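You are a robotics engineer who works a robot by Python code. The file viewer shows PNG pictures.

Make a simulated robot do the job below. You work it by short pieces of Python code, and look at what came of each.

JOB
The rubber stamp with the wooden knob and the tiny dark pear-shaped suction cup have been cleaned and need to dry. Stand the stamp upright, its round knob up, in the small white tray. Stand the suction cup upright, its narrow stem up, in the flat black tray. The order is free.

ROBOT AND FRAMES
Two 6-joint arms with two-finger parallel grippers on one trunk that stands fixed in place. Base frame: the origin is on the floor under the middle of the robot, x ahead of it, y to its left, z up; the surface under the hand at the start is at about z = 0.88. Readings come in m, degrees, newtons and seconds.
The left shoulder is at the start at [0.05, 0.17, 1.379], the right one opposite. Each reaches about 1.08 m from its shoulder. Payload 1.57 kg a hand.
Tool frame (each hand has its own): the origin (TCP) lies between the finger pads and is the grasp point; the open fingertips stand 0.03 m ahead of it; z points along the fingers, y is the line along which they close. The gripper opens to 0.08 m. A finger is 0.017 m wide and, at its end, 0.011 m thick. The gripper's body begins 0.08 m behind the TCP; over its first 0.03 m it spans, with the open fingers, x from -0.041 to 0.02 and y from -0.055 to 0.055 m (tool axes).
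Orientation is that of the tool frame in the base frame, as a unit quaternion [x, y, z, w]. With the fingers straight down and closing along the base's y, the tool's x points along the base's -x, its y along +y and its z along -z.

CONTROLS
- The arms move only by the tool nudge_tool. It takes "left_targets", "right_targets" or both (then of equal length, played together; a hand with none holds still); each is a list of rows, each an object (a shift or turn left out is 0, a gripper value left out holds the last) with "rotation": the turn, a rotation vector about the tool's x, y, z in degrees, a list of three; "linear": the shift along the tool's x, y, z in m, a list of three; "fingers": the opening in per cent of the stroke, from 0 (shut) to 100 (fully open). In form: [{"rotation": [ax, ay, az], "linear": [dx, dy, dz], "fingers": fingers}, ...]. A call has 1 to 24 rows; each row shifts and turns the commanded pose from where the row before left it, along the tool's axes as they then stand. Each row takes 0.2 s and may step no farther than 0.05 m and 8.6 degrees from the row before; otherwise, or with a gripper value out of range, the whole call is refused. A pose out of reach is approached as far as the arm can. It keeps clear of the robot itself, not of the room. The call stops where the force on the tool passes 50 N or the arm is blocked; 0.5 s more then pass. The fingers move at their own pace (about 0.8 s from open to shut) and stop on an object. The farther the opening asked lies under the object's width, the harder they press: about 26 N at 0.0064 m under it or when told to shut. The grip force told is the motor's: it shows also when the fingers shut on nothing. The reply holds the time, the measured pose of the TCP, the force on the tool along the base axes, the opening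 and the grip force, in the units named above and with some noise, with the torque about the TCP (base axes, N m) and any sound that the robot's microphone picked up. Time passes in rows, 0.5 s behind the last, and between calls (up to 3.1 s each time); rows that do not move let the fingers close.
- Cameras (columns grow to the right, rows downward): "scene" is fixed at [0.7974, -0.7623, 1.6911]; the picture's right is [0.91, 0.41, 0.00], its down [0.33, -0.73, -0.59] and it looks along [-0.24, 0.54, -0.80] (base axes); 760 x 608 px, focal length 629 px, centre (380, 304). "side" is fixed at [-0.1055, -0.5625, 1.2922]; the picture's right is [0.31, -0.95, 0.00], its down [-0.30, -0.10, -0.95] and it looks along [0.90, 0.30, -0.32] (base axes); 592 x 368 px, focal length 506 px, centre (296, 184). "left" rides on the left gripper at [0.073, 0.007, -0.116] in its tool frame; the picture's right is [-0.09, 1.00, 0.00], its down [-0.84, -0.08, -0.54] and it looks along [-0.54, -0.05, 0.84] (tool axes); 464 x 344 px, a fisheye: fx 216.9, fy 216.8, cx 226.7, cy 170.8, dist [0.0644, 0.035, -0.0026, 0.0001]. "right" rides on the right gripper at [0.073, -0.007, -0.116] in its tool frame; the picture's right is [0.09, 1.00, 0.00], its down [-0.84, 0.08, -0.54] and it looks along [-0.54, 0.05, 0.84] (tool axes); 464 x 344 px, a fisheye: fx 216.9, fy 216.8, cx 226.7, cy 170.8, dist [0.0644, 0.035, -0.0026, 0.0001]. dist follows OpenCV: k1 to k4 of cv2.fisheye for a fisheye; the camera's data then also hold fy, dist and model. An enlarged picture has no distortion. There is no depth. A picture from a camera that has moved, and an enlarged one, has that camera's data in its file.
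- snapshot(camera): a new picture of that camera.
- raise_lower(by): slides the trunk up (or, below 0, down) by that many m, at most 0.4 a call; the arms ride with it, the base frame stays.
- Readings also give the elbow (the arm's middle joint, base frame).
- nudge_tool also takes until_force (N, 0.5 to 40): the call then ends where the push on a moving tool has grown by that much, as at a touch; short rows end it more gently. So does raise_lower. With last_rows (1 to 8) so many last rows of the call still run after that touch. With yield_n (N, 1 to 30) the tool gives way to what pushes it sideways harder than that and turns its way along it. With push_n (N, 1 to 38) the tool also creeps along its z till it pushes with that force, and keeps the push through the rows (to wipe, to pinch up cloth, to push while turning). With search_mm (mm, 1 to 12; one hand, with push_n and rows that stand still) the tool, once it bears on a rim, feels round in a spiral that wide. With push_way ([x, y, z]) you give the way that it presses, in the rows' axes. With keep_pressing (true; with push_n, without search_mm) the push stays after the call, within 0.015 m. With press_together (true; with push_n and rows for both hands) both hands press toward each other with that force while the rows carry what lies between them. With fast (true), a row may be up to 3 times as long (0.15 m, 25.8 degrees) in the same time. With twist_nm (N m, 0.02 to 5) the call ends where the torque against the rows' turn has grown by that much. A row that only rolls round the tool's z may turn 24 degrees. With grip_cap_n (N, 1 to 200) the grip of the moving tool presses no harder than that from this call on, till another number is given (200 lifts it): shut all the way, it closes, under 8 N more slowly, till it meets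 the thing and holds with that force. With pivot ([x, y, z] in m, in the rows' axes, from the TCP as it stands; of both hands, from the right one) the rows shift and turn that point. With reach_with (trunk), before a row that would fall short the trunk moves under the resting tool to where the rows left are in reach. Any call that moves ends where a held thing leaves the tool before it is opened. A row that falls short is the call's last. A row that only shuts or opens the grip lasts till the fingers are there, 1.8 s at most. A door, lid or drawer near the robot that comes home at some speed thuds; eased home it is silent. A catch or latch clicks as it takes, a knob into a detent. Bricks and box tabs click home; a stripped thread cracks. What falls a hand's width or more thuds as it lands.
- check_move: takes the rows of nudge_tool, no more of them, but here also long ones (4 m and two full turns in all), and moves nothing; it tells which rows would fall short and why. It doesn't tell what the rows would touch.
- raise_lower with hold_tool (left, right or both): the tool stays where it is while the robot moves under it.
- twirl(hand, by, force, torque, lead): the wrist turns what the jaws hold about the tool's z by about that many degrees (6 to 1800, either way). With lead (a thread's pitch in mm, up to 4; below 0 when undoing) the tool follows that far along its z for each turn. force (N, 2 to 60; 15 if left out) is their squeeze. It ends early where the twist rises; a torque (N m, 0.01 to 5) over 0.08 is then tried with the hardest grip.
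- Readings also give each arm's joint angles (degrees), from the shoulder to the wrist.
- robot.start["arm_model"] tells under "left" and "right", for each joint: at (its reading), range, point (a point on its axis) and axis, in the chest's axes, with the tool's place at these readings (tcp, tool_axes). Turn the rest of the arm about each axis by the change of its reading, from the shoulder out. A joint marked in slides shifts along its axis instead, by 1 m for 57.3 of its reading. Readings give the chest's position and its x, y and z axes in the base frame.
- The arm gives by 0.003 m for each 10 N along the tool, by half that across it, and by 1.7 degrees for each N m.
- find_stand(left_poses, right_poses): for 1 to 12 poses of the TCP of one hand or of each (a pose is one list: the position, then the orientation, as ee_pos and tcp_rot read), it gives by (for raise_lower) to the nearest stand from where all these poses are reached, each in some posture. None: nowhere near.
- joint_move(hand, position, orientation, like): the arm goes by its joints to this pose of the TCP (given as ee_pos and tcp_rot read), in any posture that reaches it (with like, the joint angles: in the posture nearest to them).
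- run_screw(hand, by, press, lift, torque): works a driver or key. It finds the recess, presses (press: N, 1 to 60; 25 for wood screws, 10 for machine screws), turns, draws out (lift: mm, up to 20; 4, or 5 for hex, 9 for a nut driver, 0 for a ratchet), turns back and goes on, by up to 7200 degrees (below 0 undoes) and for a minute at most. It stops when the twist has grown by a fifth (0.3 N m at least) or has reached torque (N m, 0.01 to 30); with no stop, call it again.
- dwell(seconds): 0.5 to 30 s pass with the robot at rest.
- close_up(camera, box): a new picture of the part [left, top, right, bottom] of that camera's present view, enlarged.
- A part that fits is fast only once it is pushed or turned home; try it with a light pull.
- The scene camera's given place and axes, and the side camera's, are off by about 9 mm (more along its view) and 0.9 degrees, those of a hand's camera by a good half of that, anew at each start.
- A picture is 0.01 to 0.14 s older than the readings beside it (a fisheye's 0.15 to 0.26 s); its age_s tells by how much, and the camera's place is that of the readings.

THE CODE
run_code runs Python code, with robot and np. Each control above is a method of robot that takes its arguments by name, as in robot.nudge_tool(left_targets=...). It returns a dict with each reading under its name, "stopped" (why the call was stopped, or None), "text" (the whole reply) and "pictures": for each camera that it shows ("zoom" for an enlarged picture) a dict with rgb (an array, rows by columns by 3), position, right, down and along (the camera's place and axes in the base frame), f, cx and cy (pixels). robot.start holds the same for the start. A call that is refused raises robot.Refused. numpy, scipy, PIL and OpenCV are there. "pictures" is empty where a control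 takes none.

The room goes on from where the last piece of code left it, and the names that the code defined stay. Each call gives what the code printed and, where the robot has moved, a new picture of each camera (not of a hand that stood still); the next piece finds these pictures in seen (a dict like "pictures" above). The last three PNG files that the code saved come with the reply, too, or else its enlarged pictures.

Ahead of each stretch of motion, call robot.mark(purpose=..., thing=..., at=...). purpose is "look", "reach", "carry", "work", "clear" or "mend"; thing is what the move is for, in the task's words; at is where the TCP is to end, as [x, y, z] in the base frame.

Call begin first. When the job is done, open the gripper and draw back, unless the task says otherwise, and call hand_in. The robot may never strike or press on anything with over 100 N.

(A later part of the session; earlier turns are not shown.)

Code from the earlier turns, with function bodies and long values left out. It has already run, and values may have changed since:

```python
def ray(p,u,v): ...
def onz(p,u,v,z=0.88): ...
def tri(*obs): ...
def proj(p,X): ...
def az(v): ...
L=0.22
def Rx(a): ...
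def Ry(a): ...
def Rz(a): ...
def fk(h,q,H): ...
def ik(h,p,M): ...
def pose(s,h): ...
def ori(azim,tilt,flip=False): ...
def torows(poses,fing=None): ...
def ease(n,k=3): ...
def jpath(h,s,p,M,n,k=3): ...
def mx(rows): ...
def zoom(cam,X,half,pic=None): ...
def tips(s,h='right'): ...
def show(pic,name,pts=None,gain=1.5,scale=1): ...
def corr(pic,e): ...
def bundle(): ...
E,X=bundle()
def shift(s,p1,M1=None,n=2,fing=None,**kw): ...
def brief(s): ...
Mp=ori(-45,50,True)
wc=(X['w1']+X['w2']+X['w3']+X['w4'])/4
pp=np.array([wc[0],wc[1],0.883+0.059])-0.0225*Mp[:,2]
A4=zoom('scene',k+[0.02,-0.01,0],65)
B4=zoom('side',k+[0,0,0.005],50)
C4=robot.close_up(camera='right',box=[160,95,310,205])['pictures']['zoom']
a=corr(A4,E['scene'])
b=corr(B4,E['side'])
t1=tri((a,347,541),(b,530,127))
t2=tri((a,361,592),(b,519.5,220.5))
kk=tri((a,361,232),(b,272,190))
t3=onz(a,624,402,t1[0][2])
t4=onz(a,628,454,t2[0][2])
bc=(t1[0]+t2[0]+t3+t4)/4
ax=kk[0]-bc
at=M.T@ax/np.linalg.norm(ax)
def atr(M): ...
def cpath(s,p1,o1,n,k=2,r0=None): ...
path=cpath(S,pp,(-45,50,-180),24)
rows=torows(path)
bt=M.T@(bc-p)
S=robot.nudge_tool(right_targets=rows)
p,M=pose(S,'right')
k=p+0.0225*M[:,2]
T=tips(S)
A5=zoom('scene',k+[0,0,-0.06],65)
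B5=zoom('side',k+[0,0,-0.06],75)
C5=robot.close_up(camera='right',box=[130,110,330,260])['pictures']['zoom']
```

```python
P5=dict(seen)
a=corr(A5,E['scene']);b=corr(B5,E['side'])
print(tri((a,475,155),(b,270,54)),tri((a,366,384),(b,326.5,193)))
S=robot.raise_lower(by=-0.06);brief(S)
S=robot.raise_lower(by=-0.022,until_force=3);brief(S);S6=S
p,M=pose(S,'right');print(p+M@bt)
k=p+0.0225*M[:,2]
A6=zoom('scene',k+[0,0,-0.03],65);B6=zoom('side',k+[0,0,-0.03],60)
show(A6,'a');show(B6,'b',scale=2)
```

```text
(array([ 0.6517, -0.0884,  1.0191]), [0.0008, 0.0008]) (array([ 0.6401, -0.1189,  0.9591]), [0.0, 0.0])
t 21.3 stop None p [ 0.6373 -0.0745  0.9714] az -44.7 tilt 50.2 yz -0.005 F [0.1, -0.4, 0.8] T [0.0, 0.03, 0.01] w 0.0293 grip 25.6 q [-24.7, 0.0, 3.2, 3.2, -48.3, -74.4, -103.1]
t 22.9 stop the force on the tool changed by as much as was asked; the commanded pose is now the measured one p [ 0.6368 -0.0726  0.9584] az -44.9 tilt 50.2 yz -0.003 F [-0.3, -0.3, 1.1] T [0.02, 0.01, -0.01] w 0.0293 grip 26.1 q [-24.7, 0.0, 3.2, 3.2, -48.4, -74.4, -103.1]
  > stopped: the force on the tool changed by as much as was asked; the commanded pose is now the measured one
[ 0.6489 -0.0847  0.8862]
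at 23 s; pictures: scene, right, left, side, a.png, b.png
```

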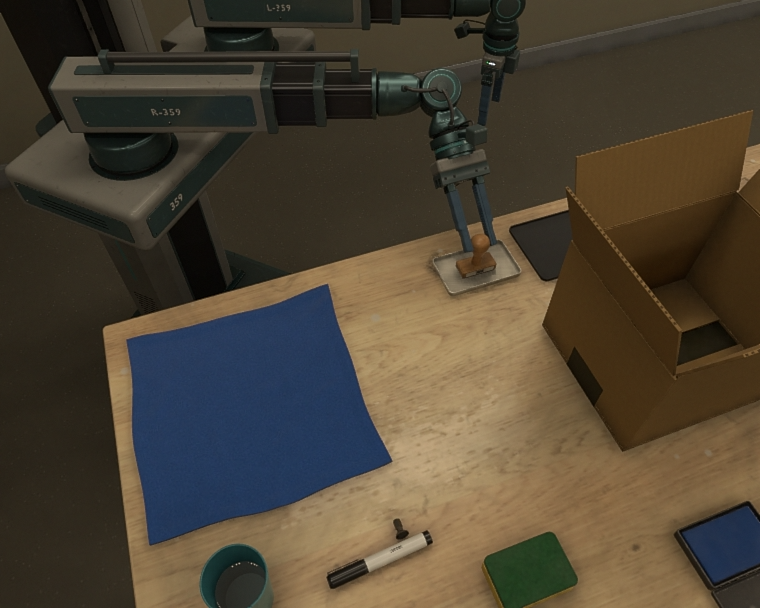

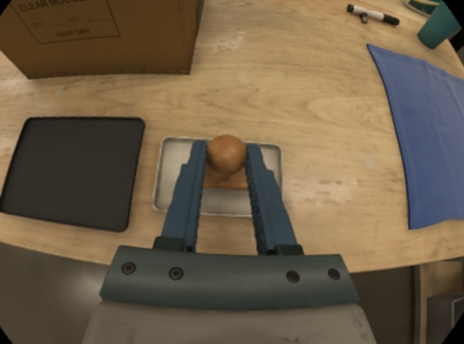

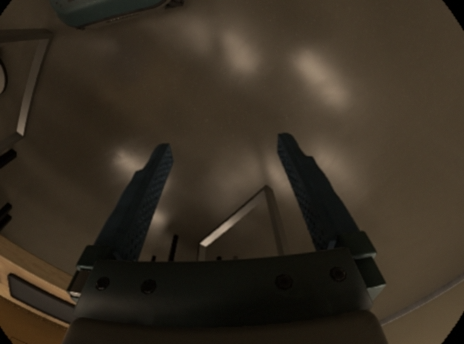

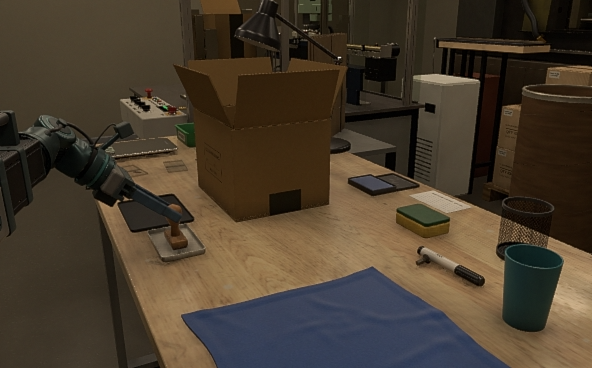

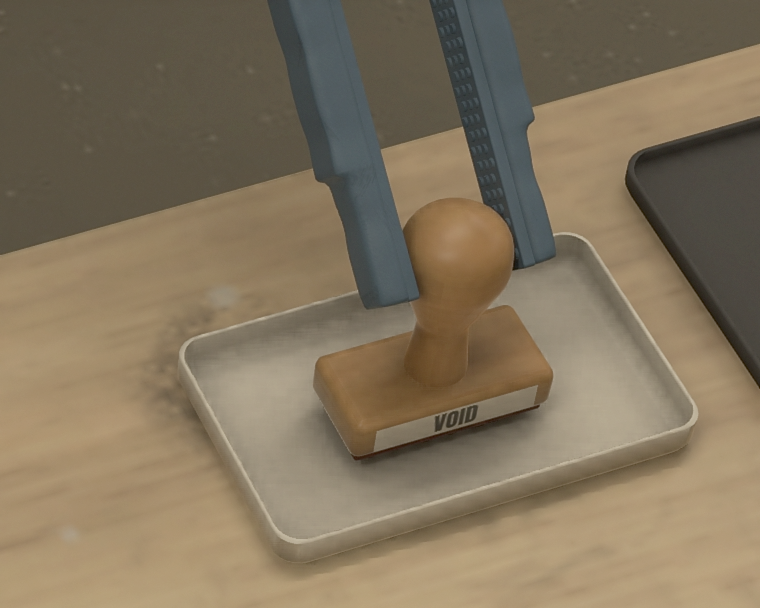

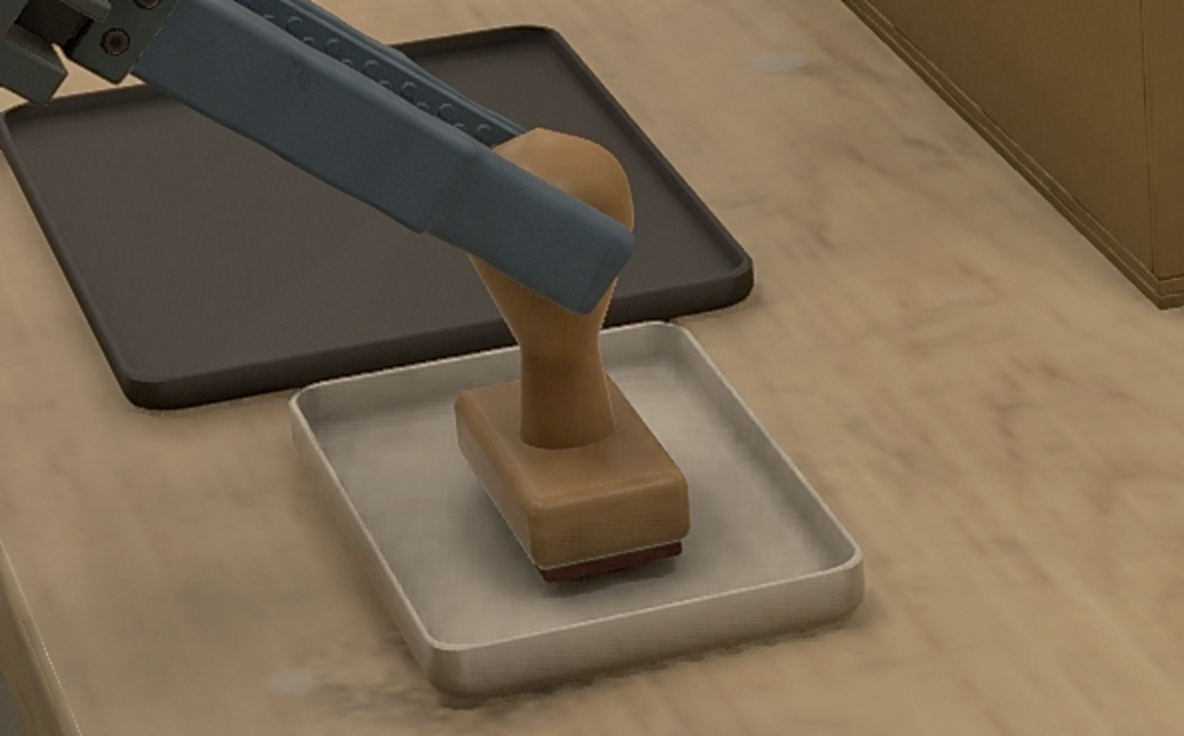

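```python
P6=dict(seen)
robot.mark(purpose='clear',thing='rubber stamp',at=(p+[0,0,0.07]).tolist())
S=robot.nudge_tool(right_targets=[{'fingers':65}]);brief(S)
S=robot.raise_lower(by=0.07);brief(S)
cupc=X['stem']+[0.01,-0.008,0.002]
A7=zoom('scene',cupc,40);B7=zoom('side',cupc,30)
show(A7,'a',gain=2,scale=1.5);show(B7,'b',scale=2,gain=2);print(A7['f'],B7['f'])
```

```text
t 24.4 stop None p [ 0.6368 -0.0725  0.9583] az -45.0 tilt 50.2 yz -0.001 F [-0.2, 0.6, 0.1] T [-0.03, 0.0, -0.03] w 0.0523 grip 0.1 q [-24.7, 0.0, 3.3, 3.3, -48.3, -74.4, -103.2]
t 25.8 stop None p [ 0.6374 -0.0739  1.0283] az -44.8 tilt 50.3 yz -0.004 F [-0.4, -0.7, 0.2] T [-0.01, 0.02, -0.02] w 0.0523 grip 0.0 q [-24.8, 0.0, 3.3, 3.3, -48.4, -74.5, -103.1]
5978.0 4988.0
at 26 s; pictures: scene, right, left, side, a.png, b.png
```

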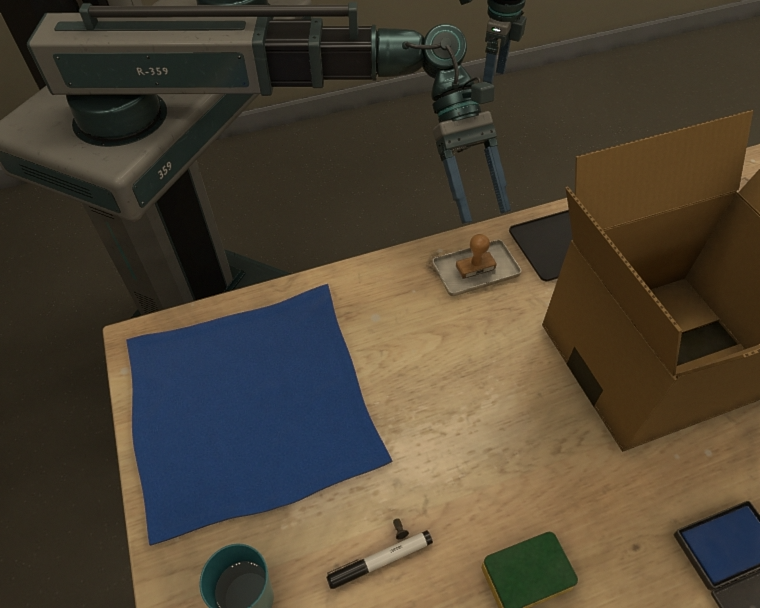

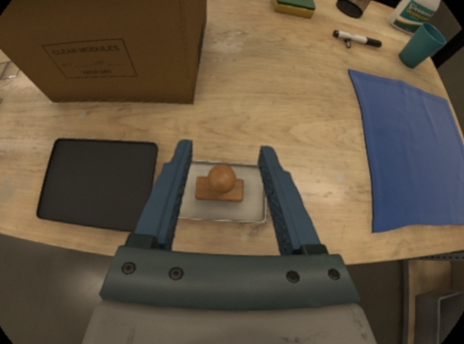

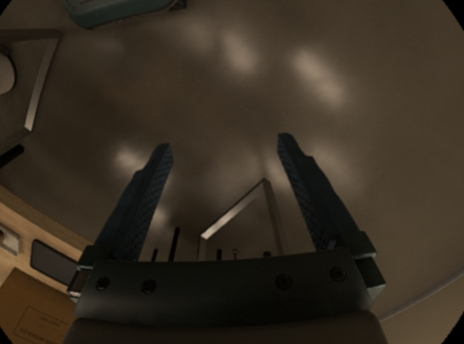

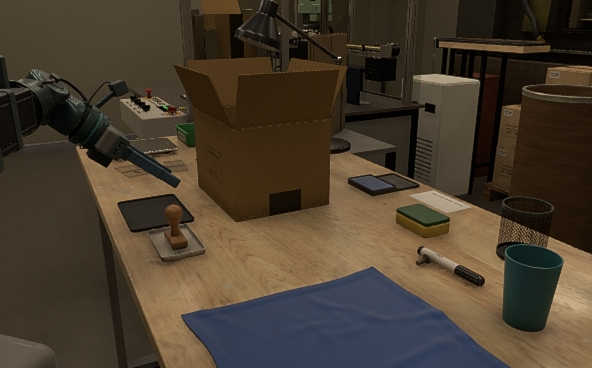

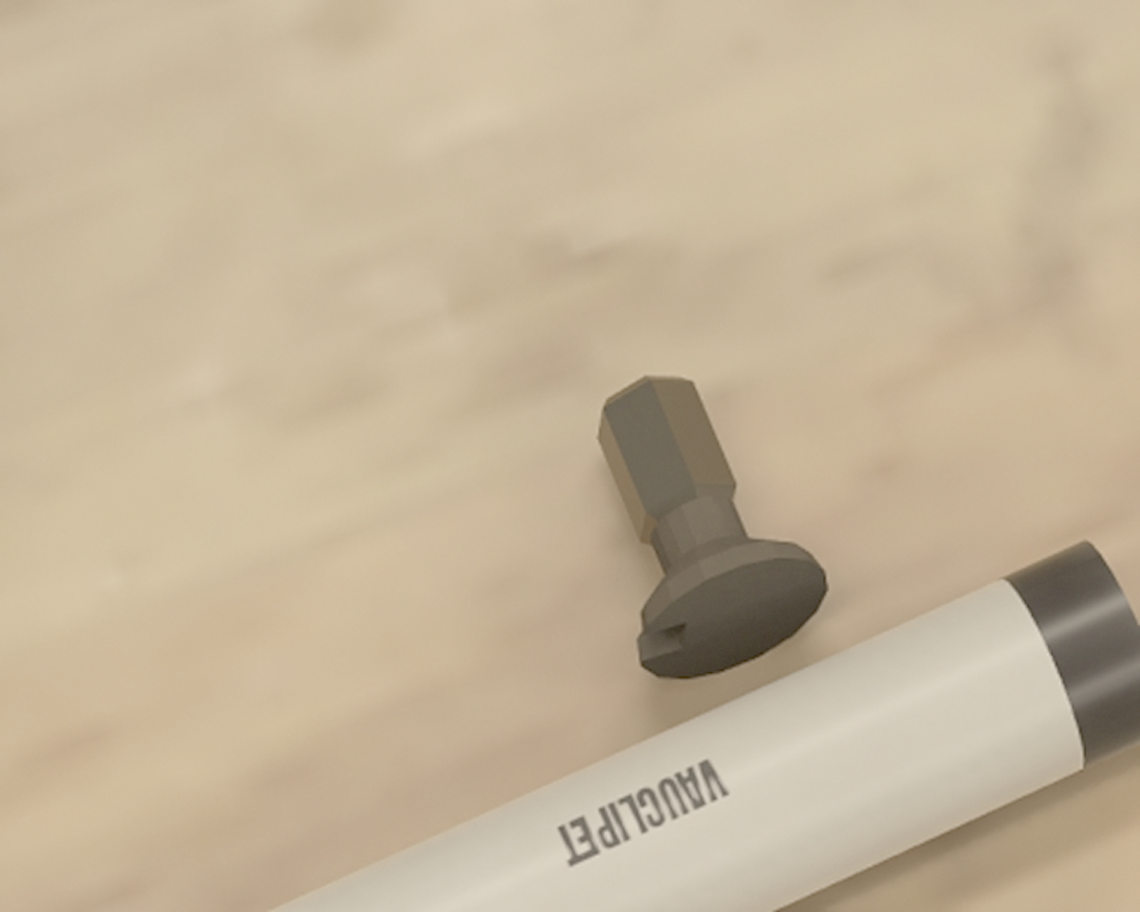

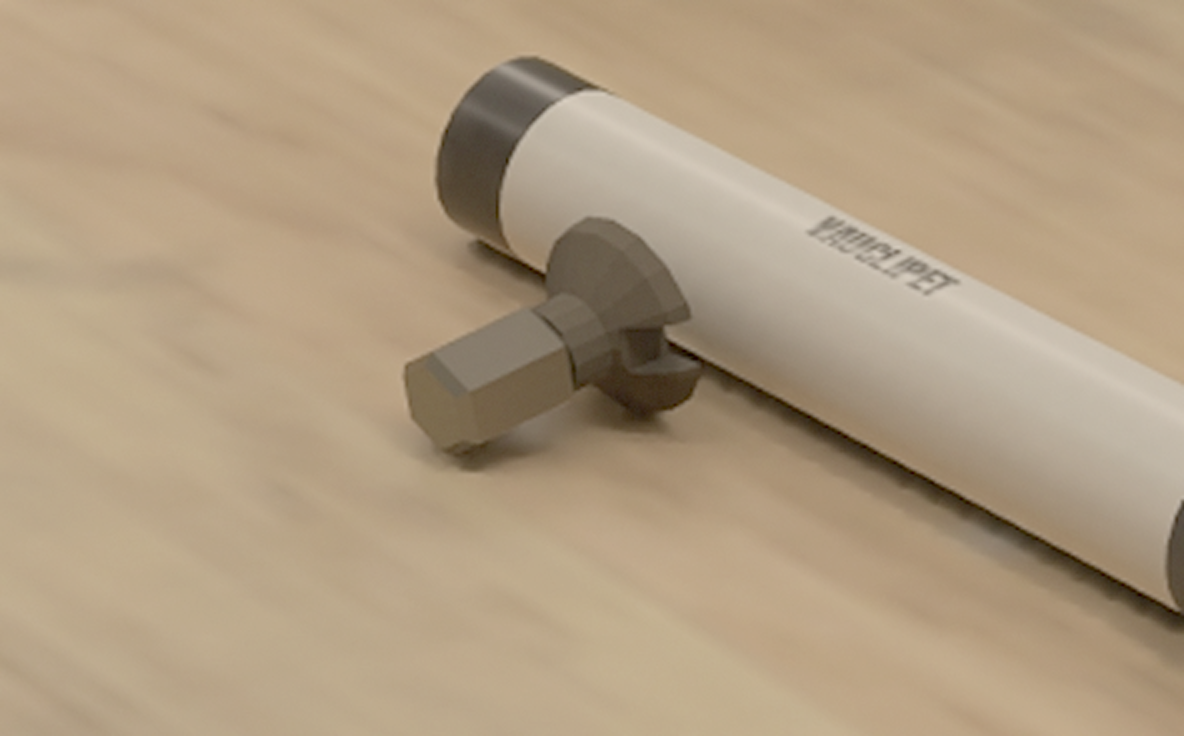

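```python
a=corr(A7,E['scene']);b=corr(B7,E['side'])
def t2v(ua,ub): return tri((a,ua[0]/1.5,ua[1]/1.5),(b,ub[0]/2,ub[1]/2))
v=[t2v((650,380),(433,352)),t2v((697,495),(527,308)),t2v((606,408),(470,392)),t2v((656,516),(565,345)),t2v((735,620),(628,311)),t2v((646,407),(432,405))]
for x in v: print(x)
def ae(d): return az(d),np.degrees(np.arcsin(d[2]/np.linalg.norm(d))),np.linalg.norm(d)
print(ae(v[1][0]-v[0][0]),ae(v[3][0]-v[2][0]),ae(v[4][0]-v[5][0]))
se,cf=v[5][0],v[4][0]
def cupmodel(se,cf):
    d=(cf-se)/np.linalg.norm(cf-se);u=np.cross(d,[0.01,0.02,1]);u/=np.linalg.norm(u);w=np.cross(d,u)
    th=np.linspace(0,2*np.pi,18,endpoint=False);c=np.outer(np.cos(th),u)+np.outer(np.sin(th),w)
    return np.r_[se+.0048*c,se+.013*d+.0048*c,cf+.0095*c]
CM=cupmodel(se,cf);print(CM[:18,2].min(),CM[36:,2].min())
show(a,'a',CM,gain=2,scale=1.5);show(b,'b',CM,scale=2,gain=2);show(corr(C4,E['right']),'c',CM,scale=2,gain=2)
print('marker',t2v((1100,620),(520,145)))
```

```text
(array([ 0.6989, -0.5215,  0.891 ]), [0.0002, 0.0002])
(array([ 0.7069, -0.5289,  0.8923]), [0.0001, 0.0001])
(array([ 0.6962, -0.5248,  0.8891]), [0.0003, 0.0003])
(array([ 0.7041, -0.5321,  0.8907]), [0.0003, 0.0003])
(array([ 0.7139, -0.5369,  0.8898]), [0.0001, 0.0001])
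(array([ 0.699 , -0.5219,  0.8859]), [0.0, 0.0])
(np.float64(-43.35250940781766), np.float64(6.623197213632624), np.float64(0.01097132016999023)) (np.float64(-42.21845022905239), np.float64(8.508050245123155), np.float64(0.010874885415730225)) (np.float64(-45.13285399958264), np.float64(10.61558602778521), np.float64(0.02147641080083825))
0.8812125979465744 0.8806033579283264
marker (array([ 0.7426, -0.5248,  0.8909]), [0.0008, 0.0008])
at 26 s; pictures: a.png, b.png, c.png
```

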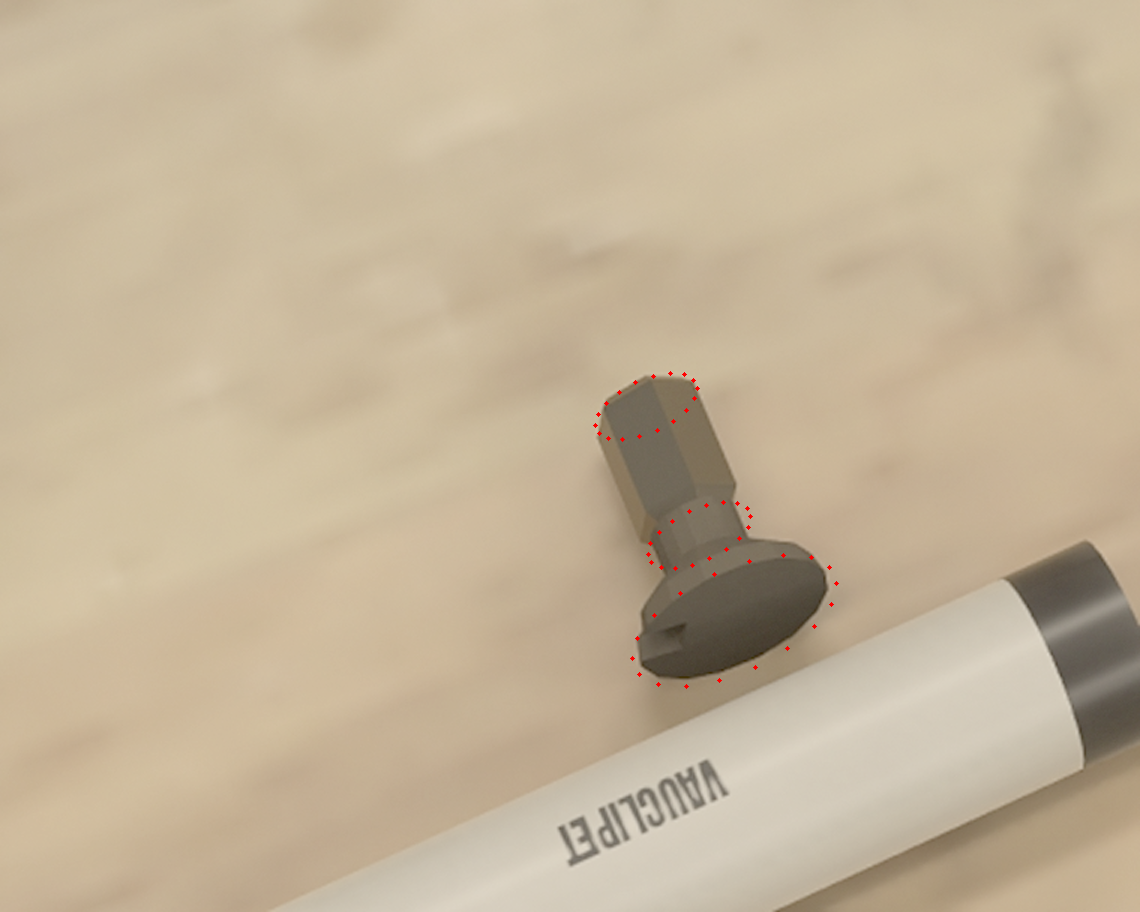

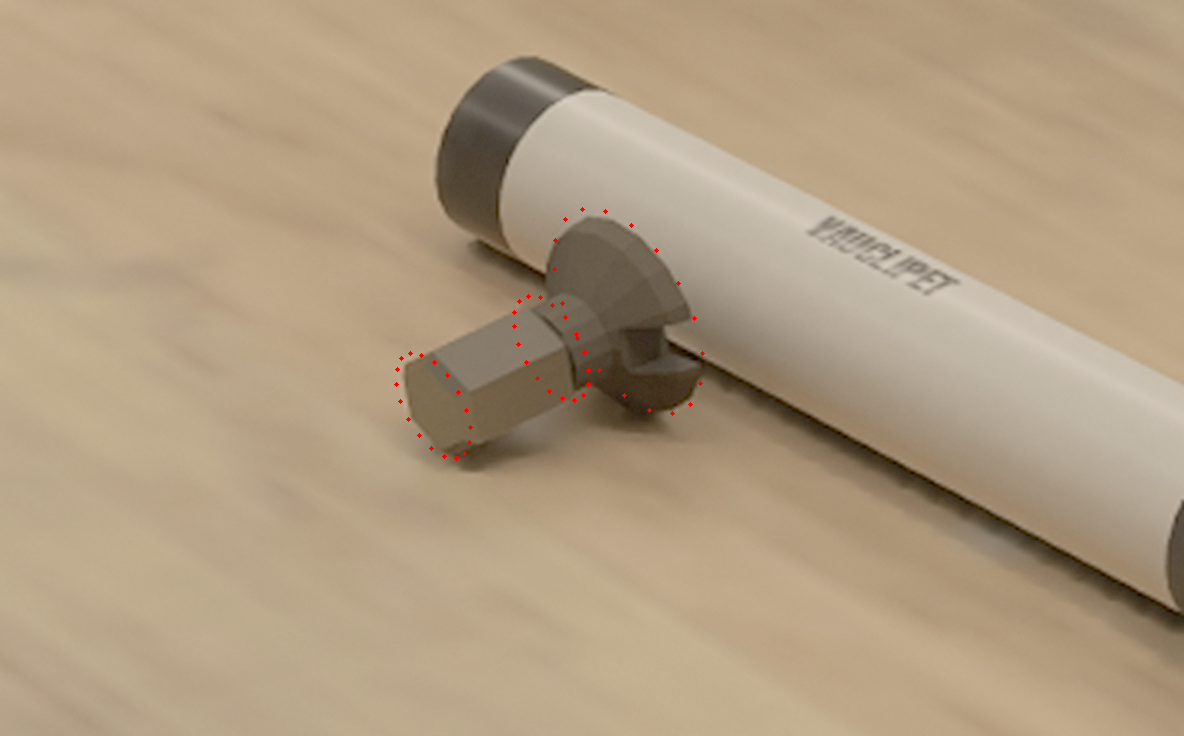

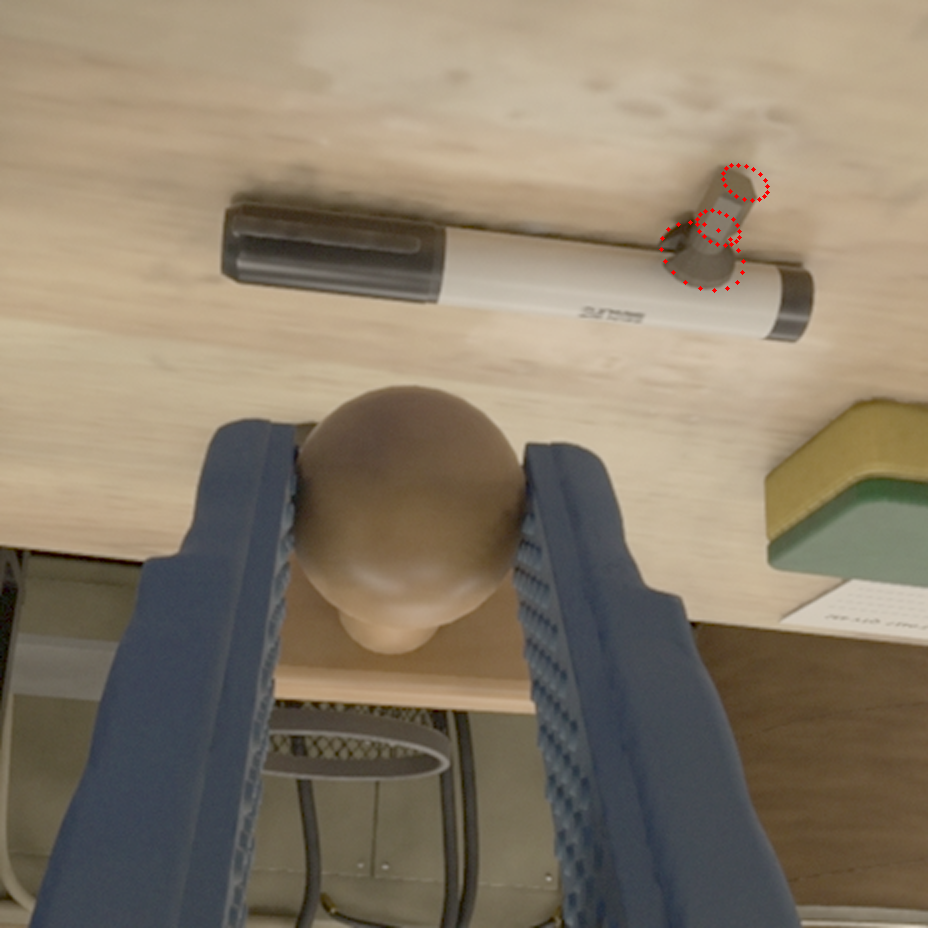

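```python
Mc=ori(-44,40);fw=Rz(-44)[:,0]
Pc=np.array([se[0],se[1],0.882])+0.002*fw;pc=Pc-Mc@np.array([0.008,0,0.03]);print(pc)
path=cpath(S,pc,(-44,40,0),24,r0=-180);rows=torows(path,33);print(mx(rows))
c=robot.check_move(right_targets=rows);print(c['text'])
if 'every row is in reach' in c['text']:
    robot.mark(purpose='reach',thing='suction cup',at=pc.tolist())
    S=robot.nudge_tool(right_targets=rows);brief(S)
    if S['stopped'] is None and np.linalg.norm(np.array(S['right_ee_pos'][:2])-pc[:2])<0.01:
        S=robot.raise_lower(by=float(pc[2]+0.022-S['right_ee_pos'][2]));brief(S)
S8=S;T=tips(S)
A8=zoom('scene',cupc+[0,0,.015],40);B8=zoom('side',cupc+[0,0,.015],35);C8=robot.close_up(camera='right',box=[180,95,275,185])['pictures']['zoom']
show(corr(A8,E['scene']),'a',T,gain=2,scale=1.5);show(corr(B8,E['side']),'b',T,scale=2,gain=2);show(C8,'c',scale=2,gain=1.8)
```

```text
[ 0.6909 -0.5142  0.9101]
(np.float64(0.02020718983186188), np.float64(8.159037896610435))
every row is in reach
t 31.2 stop None p [ 0.6927 -0.5143  0.9995] az -43.8 tilt 39.6 yz 0.002 F [-0.9, -0.3, -0.1] T [-0.02, 0.0, 0.0] w 0.0264 grip 0.2 q [24.6, 0.0, 5.6, 5.6, -15.3, -52.9, 24.5]
t 32.5 stop None p [ 0.6923 -0.5149  0.9339] az -43.8 tilt 39.8 yz 0.000 F [-0.5, -0.1, -0.5] T [0.0, 0.03, -0.03] w 0.0264 grip 0.0 q [24.6, 0.0, 5.5, 5.5, -15.3, -52.8, 24.4]
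at 33 s; pictures: scene, right, left, side, a.png, b.png, c.png
```

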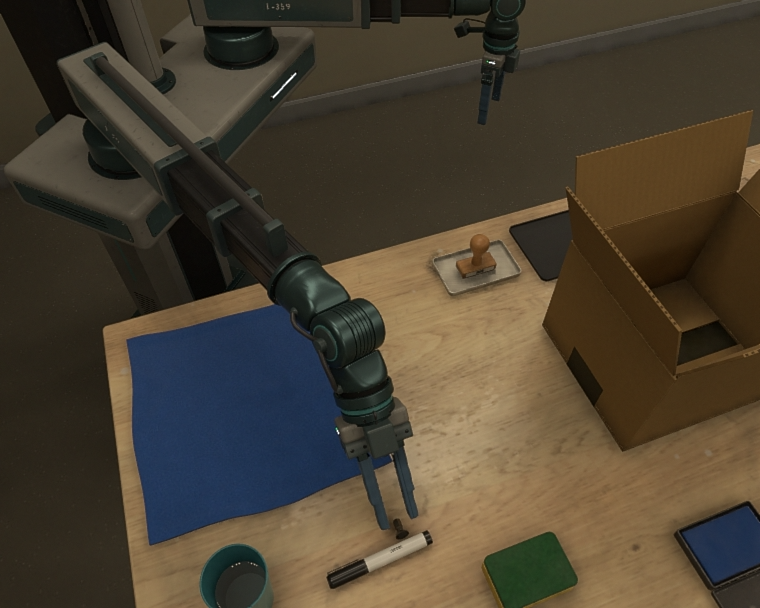

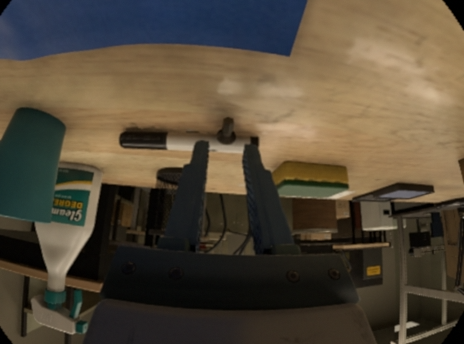

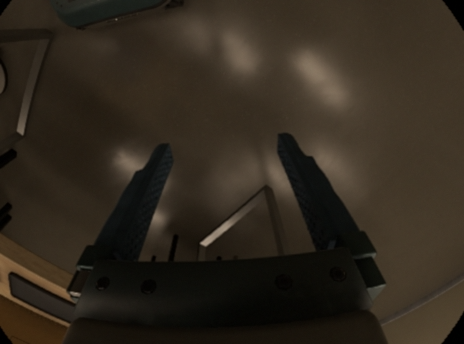

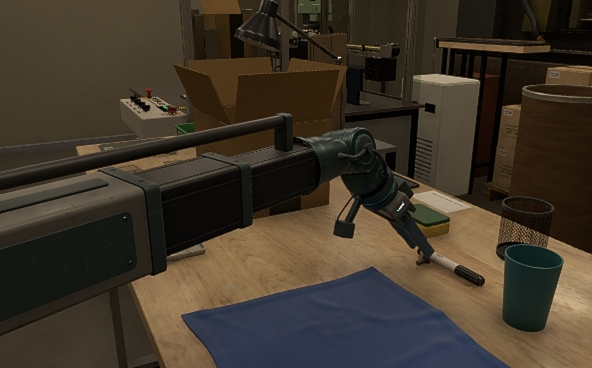

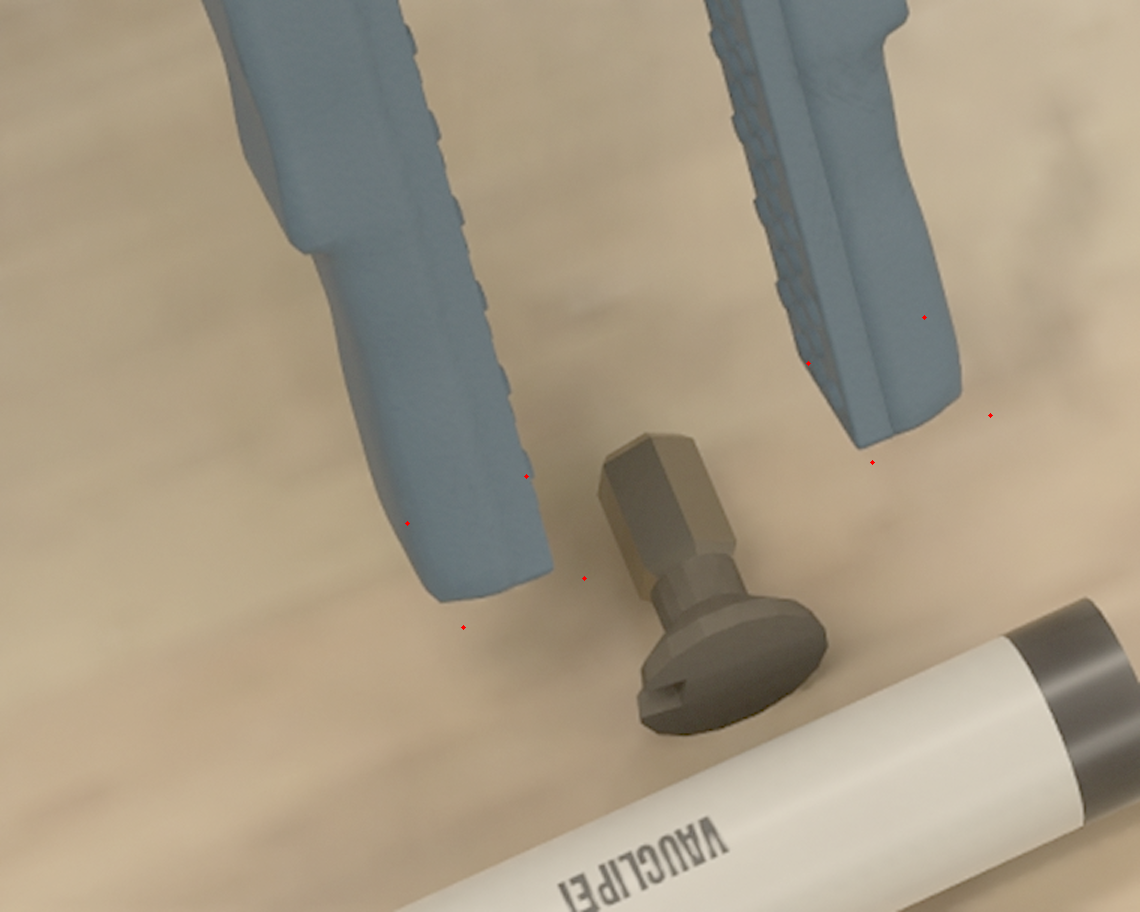

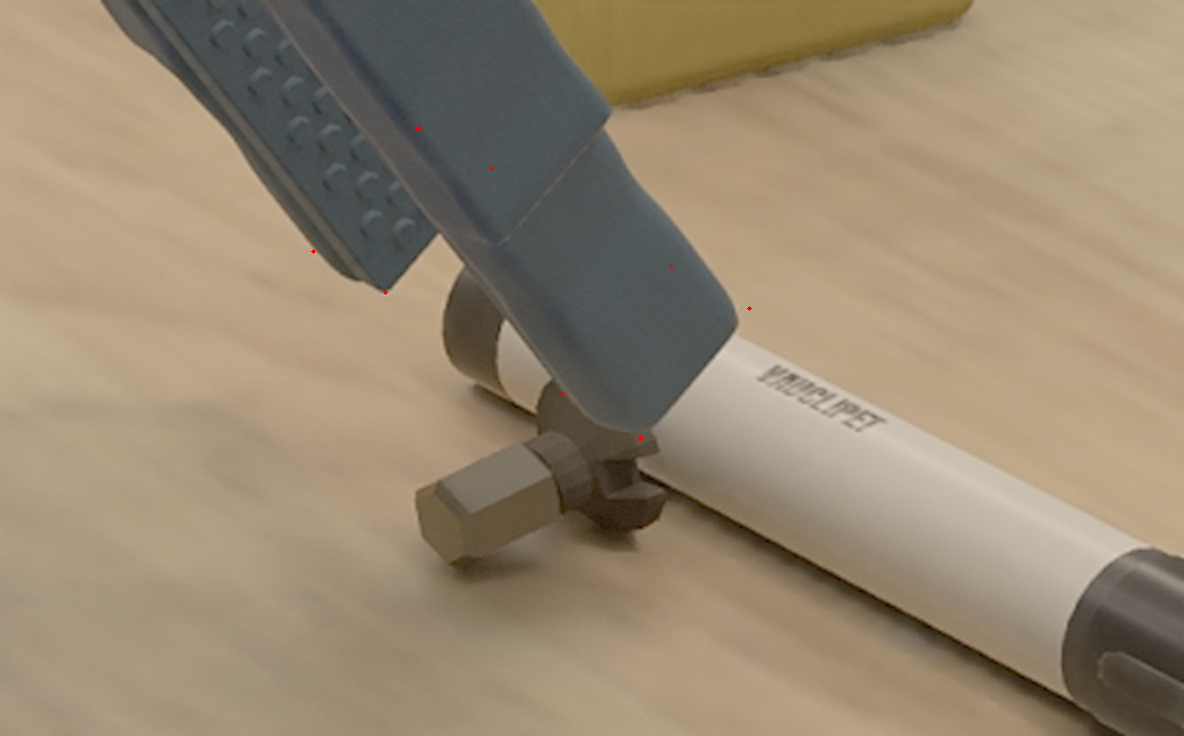

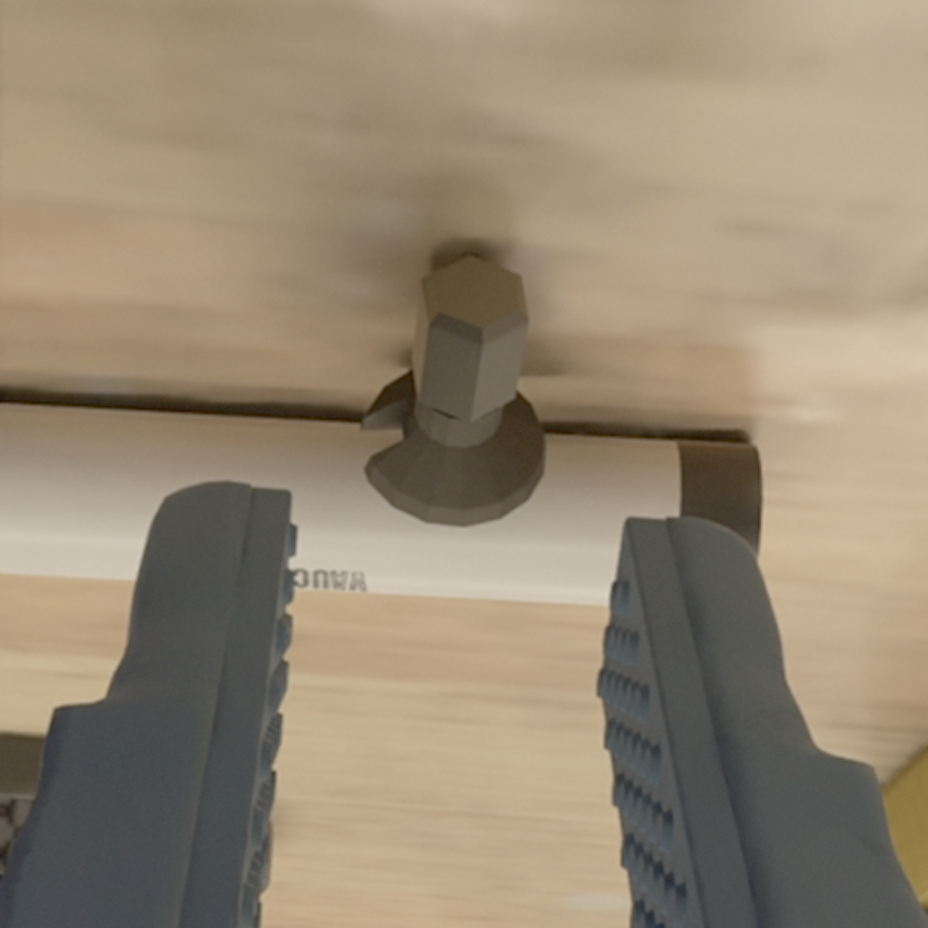

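```python
a=corr(A8,E['scene']);b=corr(B8,E['side'])
c5=t2v((799,355),(386,292));print(c5)
F=Rz(-44);o=np.array([se[0],se[1],0.881])
print('low corner',F.T@(c5[0]-o))
zz=c5[0][2]+0.016*np.sin(np.radians(40))
c4=onz(a,860/1.5,449/1.5,zz);c0=onz(a,554/1.5,570/1.5,zz);print(F.T@(c4-o),F.T@(c0-o))
```

```text
(array([ 0.7096, -0.5142,  0.9059]), [0.0002, 0.0002])
low corner [0.0023 0.013  0.0249]
[0.0146 0.0132 0.0352] [ 0.0145 -0.0148  0.0352]
at 33 s; pictures: none, as the robot has not moved
```

```python
S=robot.raise_lower(by=-0.0241,until_force=3);brief(S);S9=S
A9=zoom('scene',cupc+[0,0,.015],40);B9=zoom('side',cupc+[0,0,.005],35);C9=robot.close_up(camera='right',box=[180,105,275,195])['pictures']['zoom']
show(A9,'a',gain=2,scale=1.5);show(B9,'b',scale=2,gain=2);show(C9,'c',scale=2,gain=1.8)
```

```text
t 34.6 stop None p [ 0.6926 -0.5157  0.9088] az -43.8 tilt 39.8 yz 0.000 F [-0.7, 0.5, -0.4] T [0.0, 0.02, -0.01] w 0.0264 grip 0.0 q [24.6, 0.0, 5.5, 5.5, -15.3, -52.8, 24.4]
at 35 s; pictures: scene, right, left, side, a.png, b.png, c.png
```

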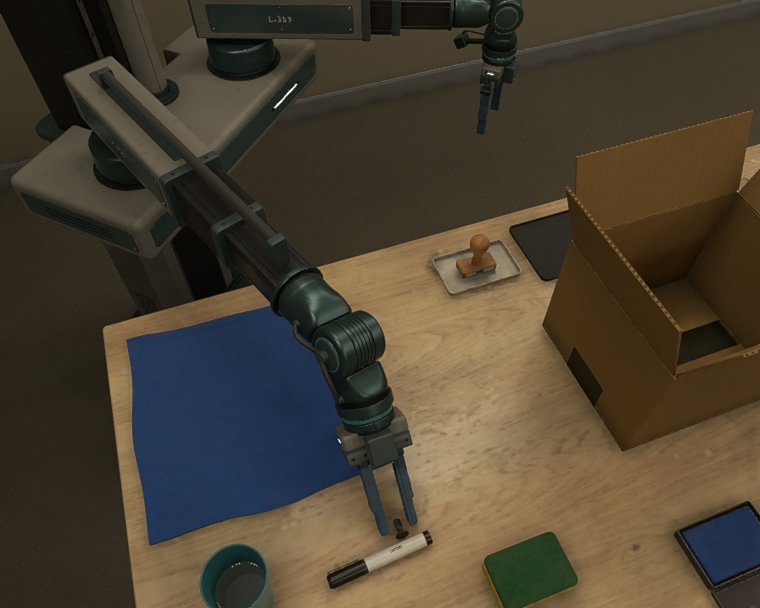

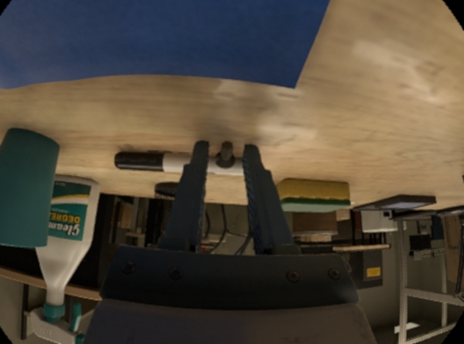

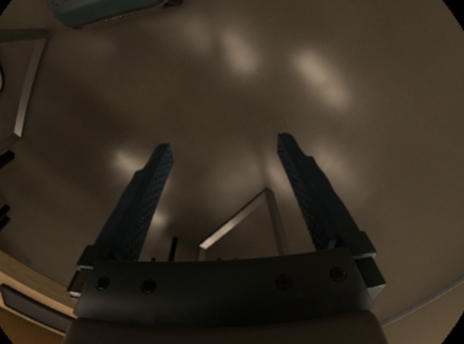

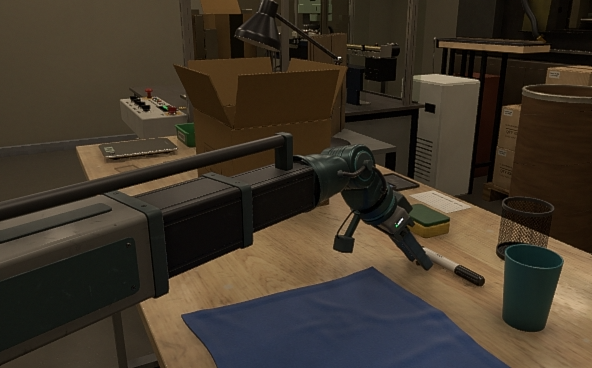

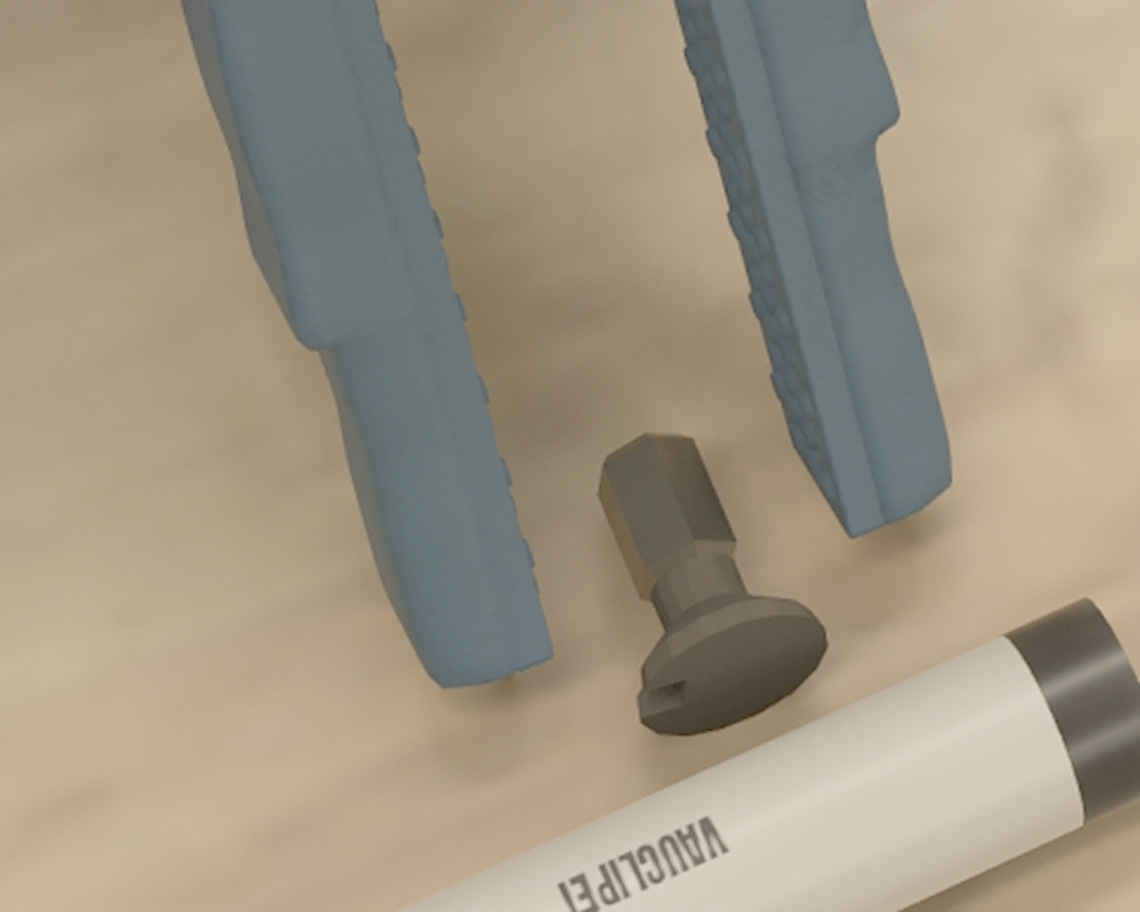

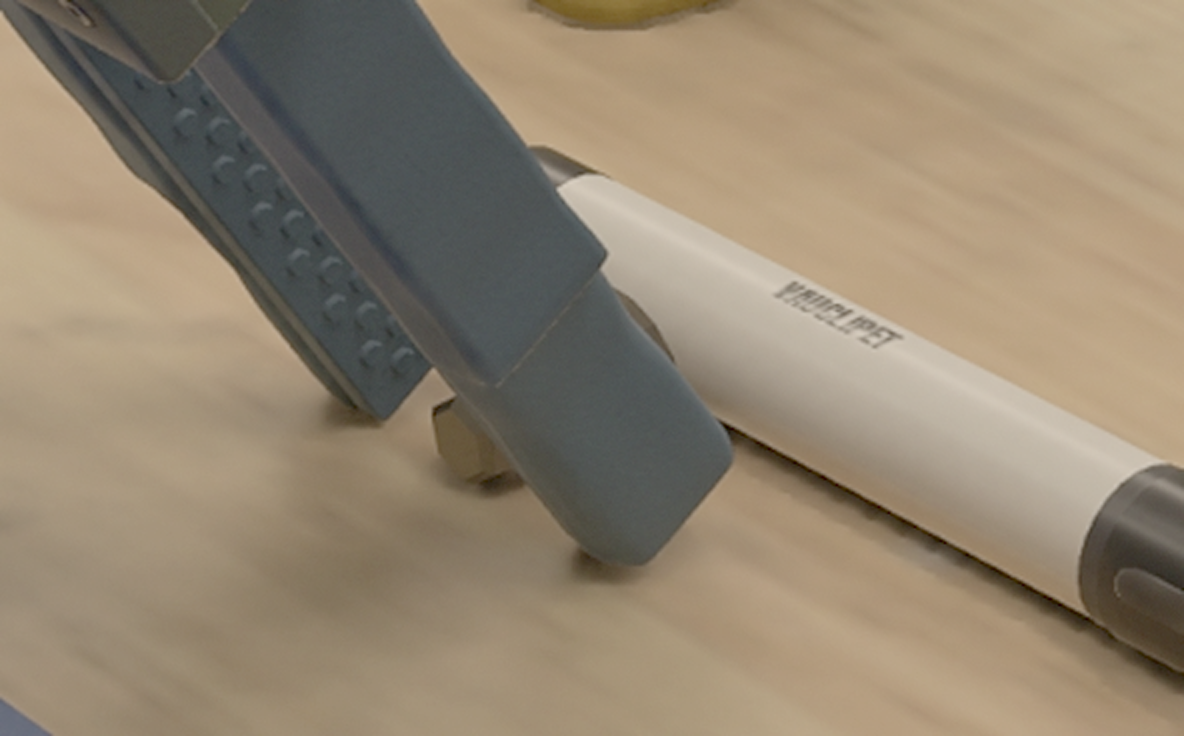

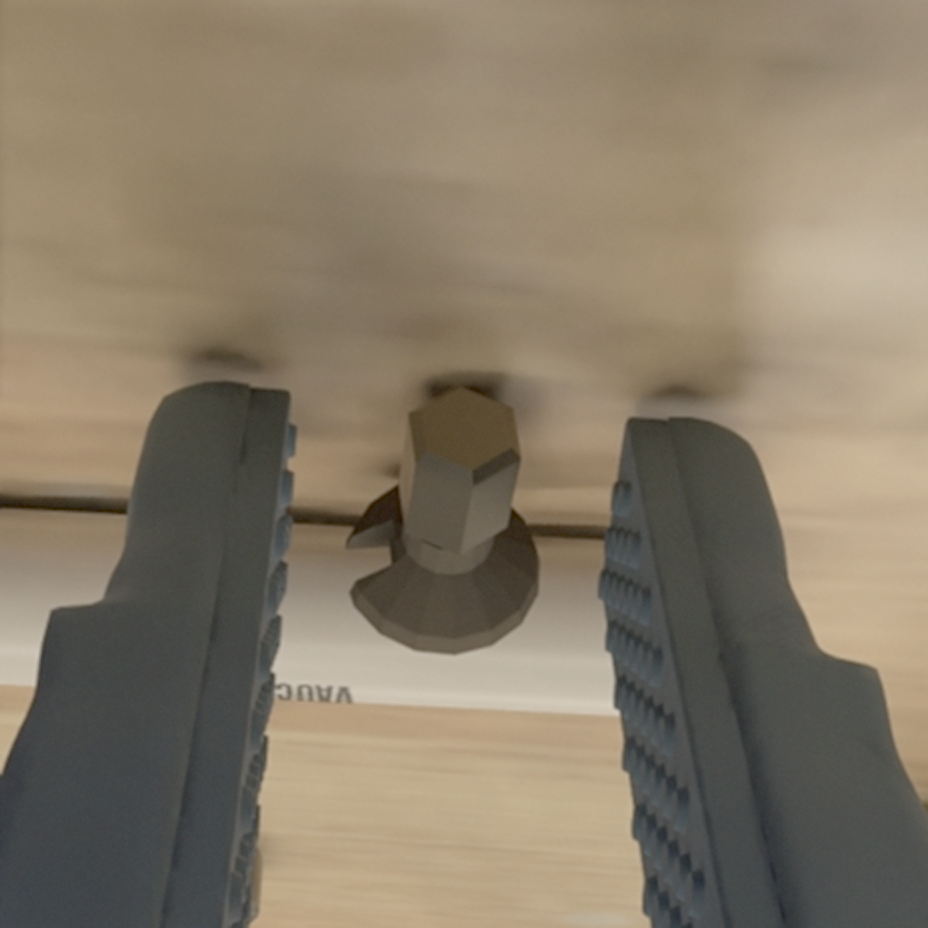

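```python
S=robot.nudge_tool(right_targets=[{'fingers':0}],grip_cap_n=12);brief(S);S10=S
A10=zoom('scene',cupc+[0,0,.015],40);B10=zoom('side',cupc+[0,0,.005],35);C10=robot.close_up(camera='right',box=[180,105,275,195])['pictures']['zoom']
show(A10,'a',gain=2,scale=1.5);show(B10,'b',scale=2,gain=2);show(C10,'c',scale=2,gain=1.8)
```

```text
t 36.9 stop None p [ 0.6921 -0.5156  0.9089] az -43.9 tilt 39.9 yz -0.002 F [-0.3, -0.5, 0.0] T [-0.01, 0.01, -0.02] w 0.0091 grip 11.3 q [24.6, 0.0, 5.5, 5.5, -15.4, -52.8, 24.4]
at 37 s; pictures: scene, right, side, a.png, b.png, c.png
```

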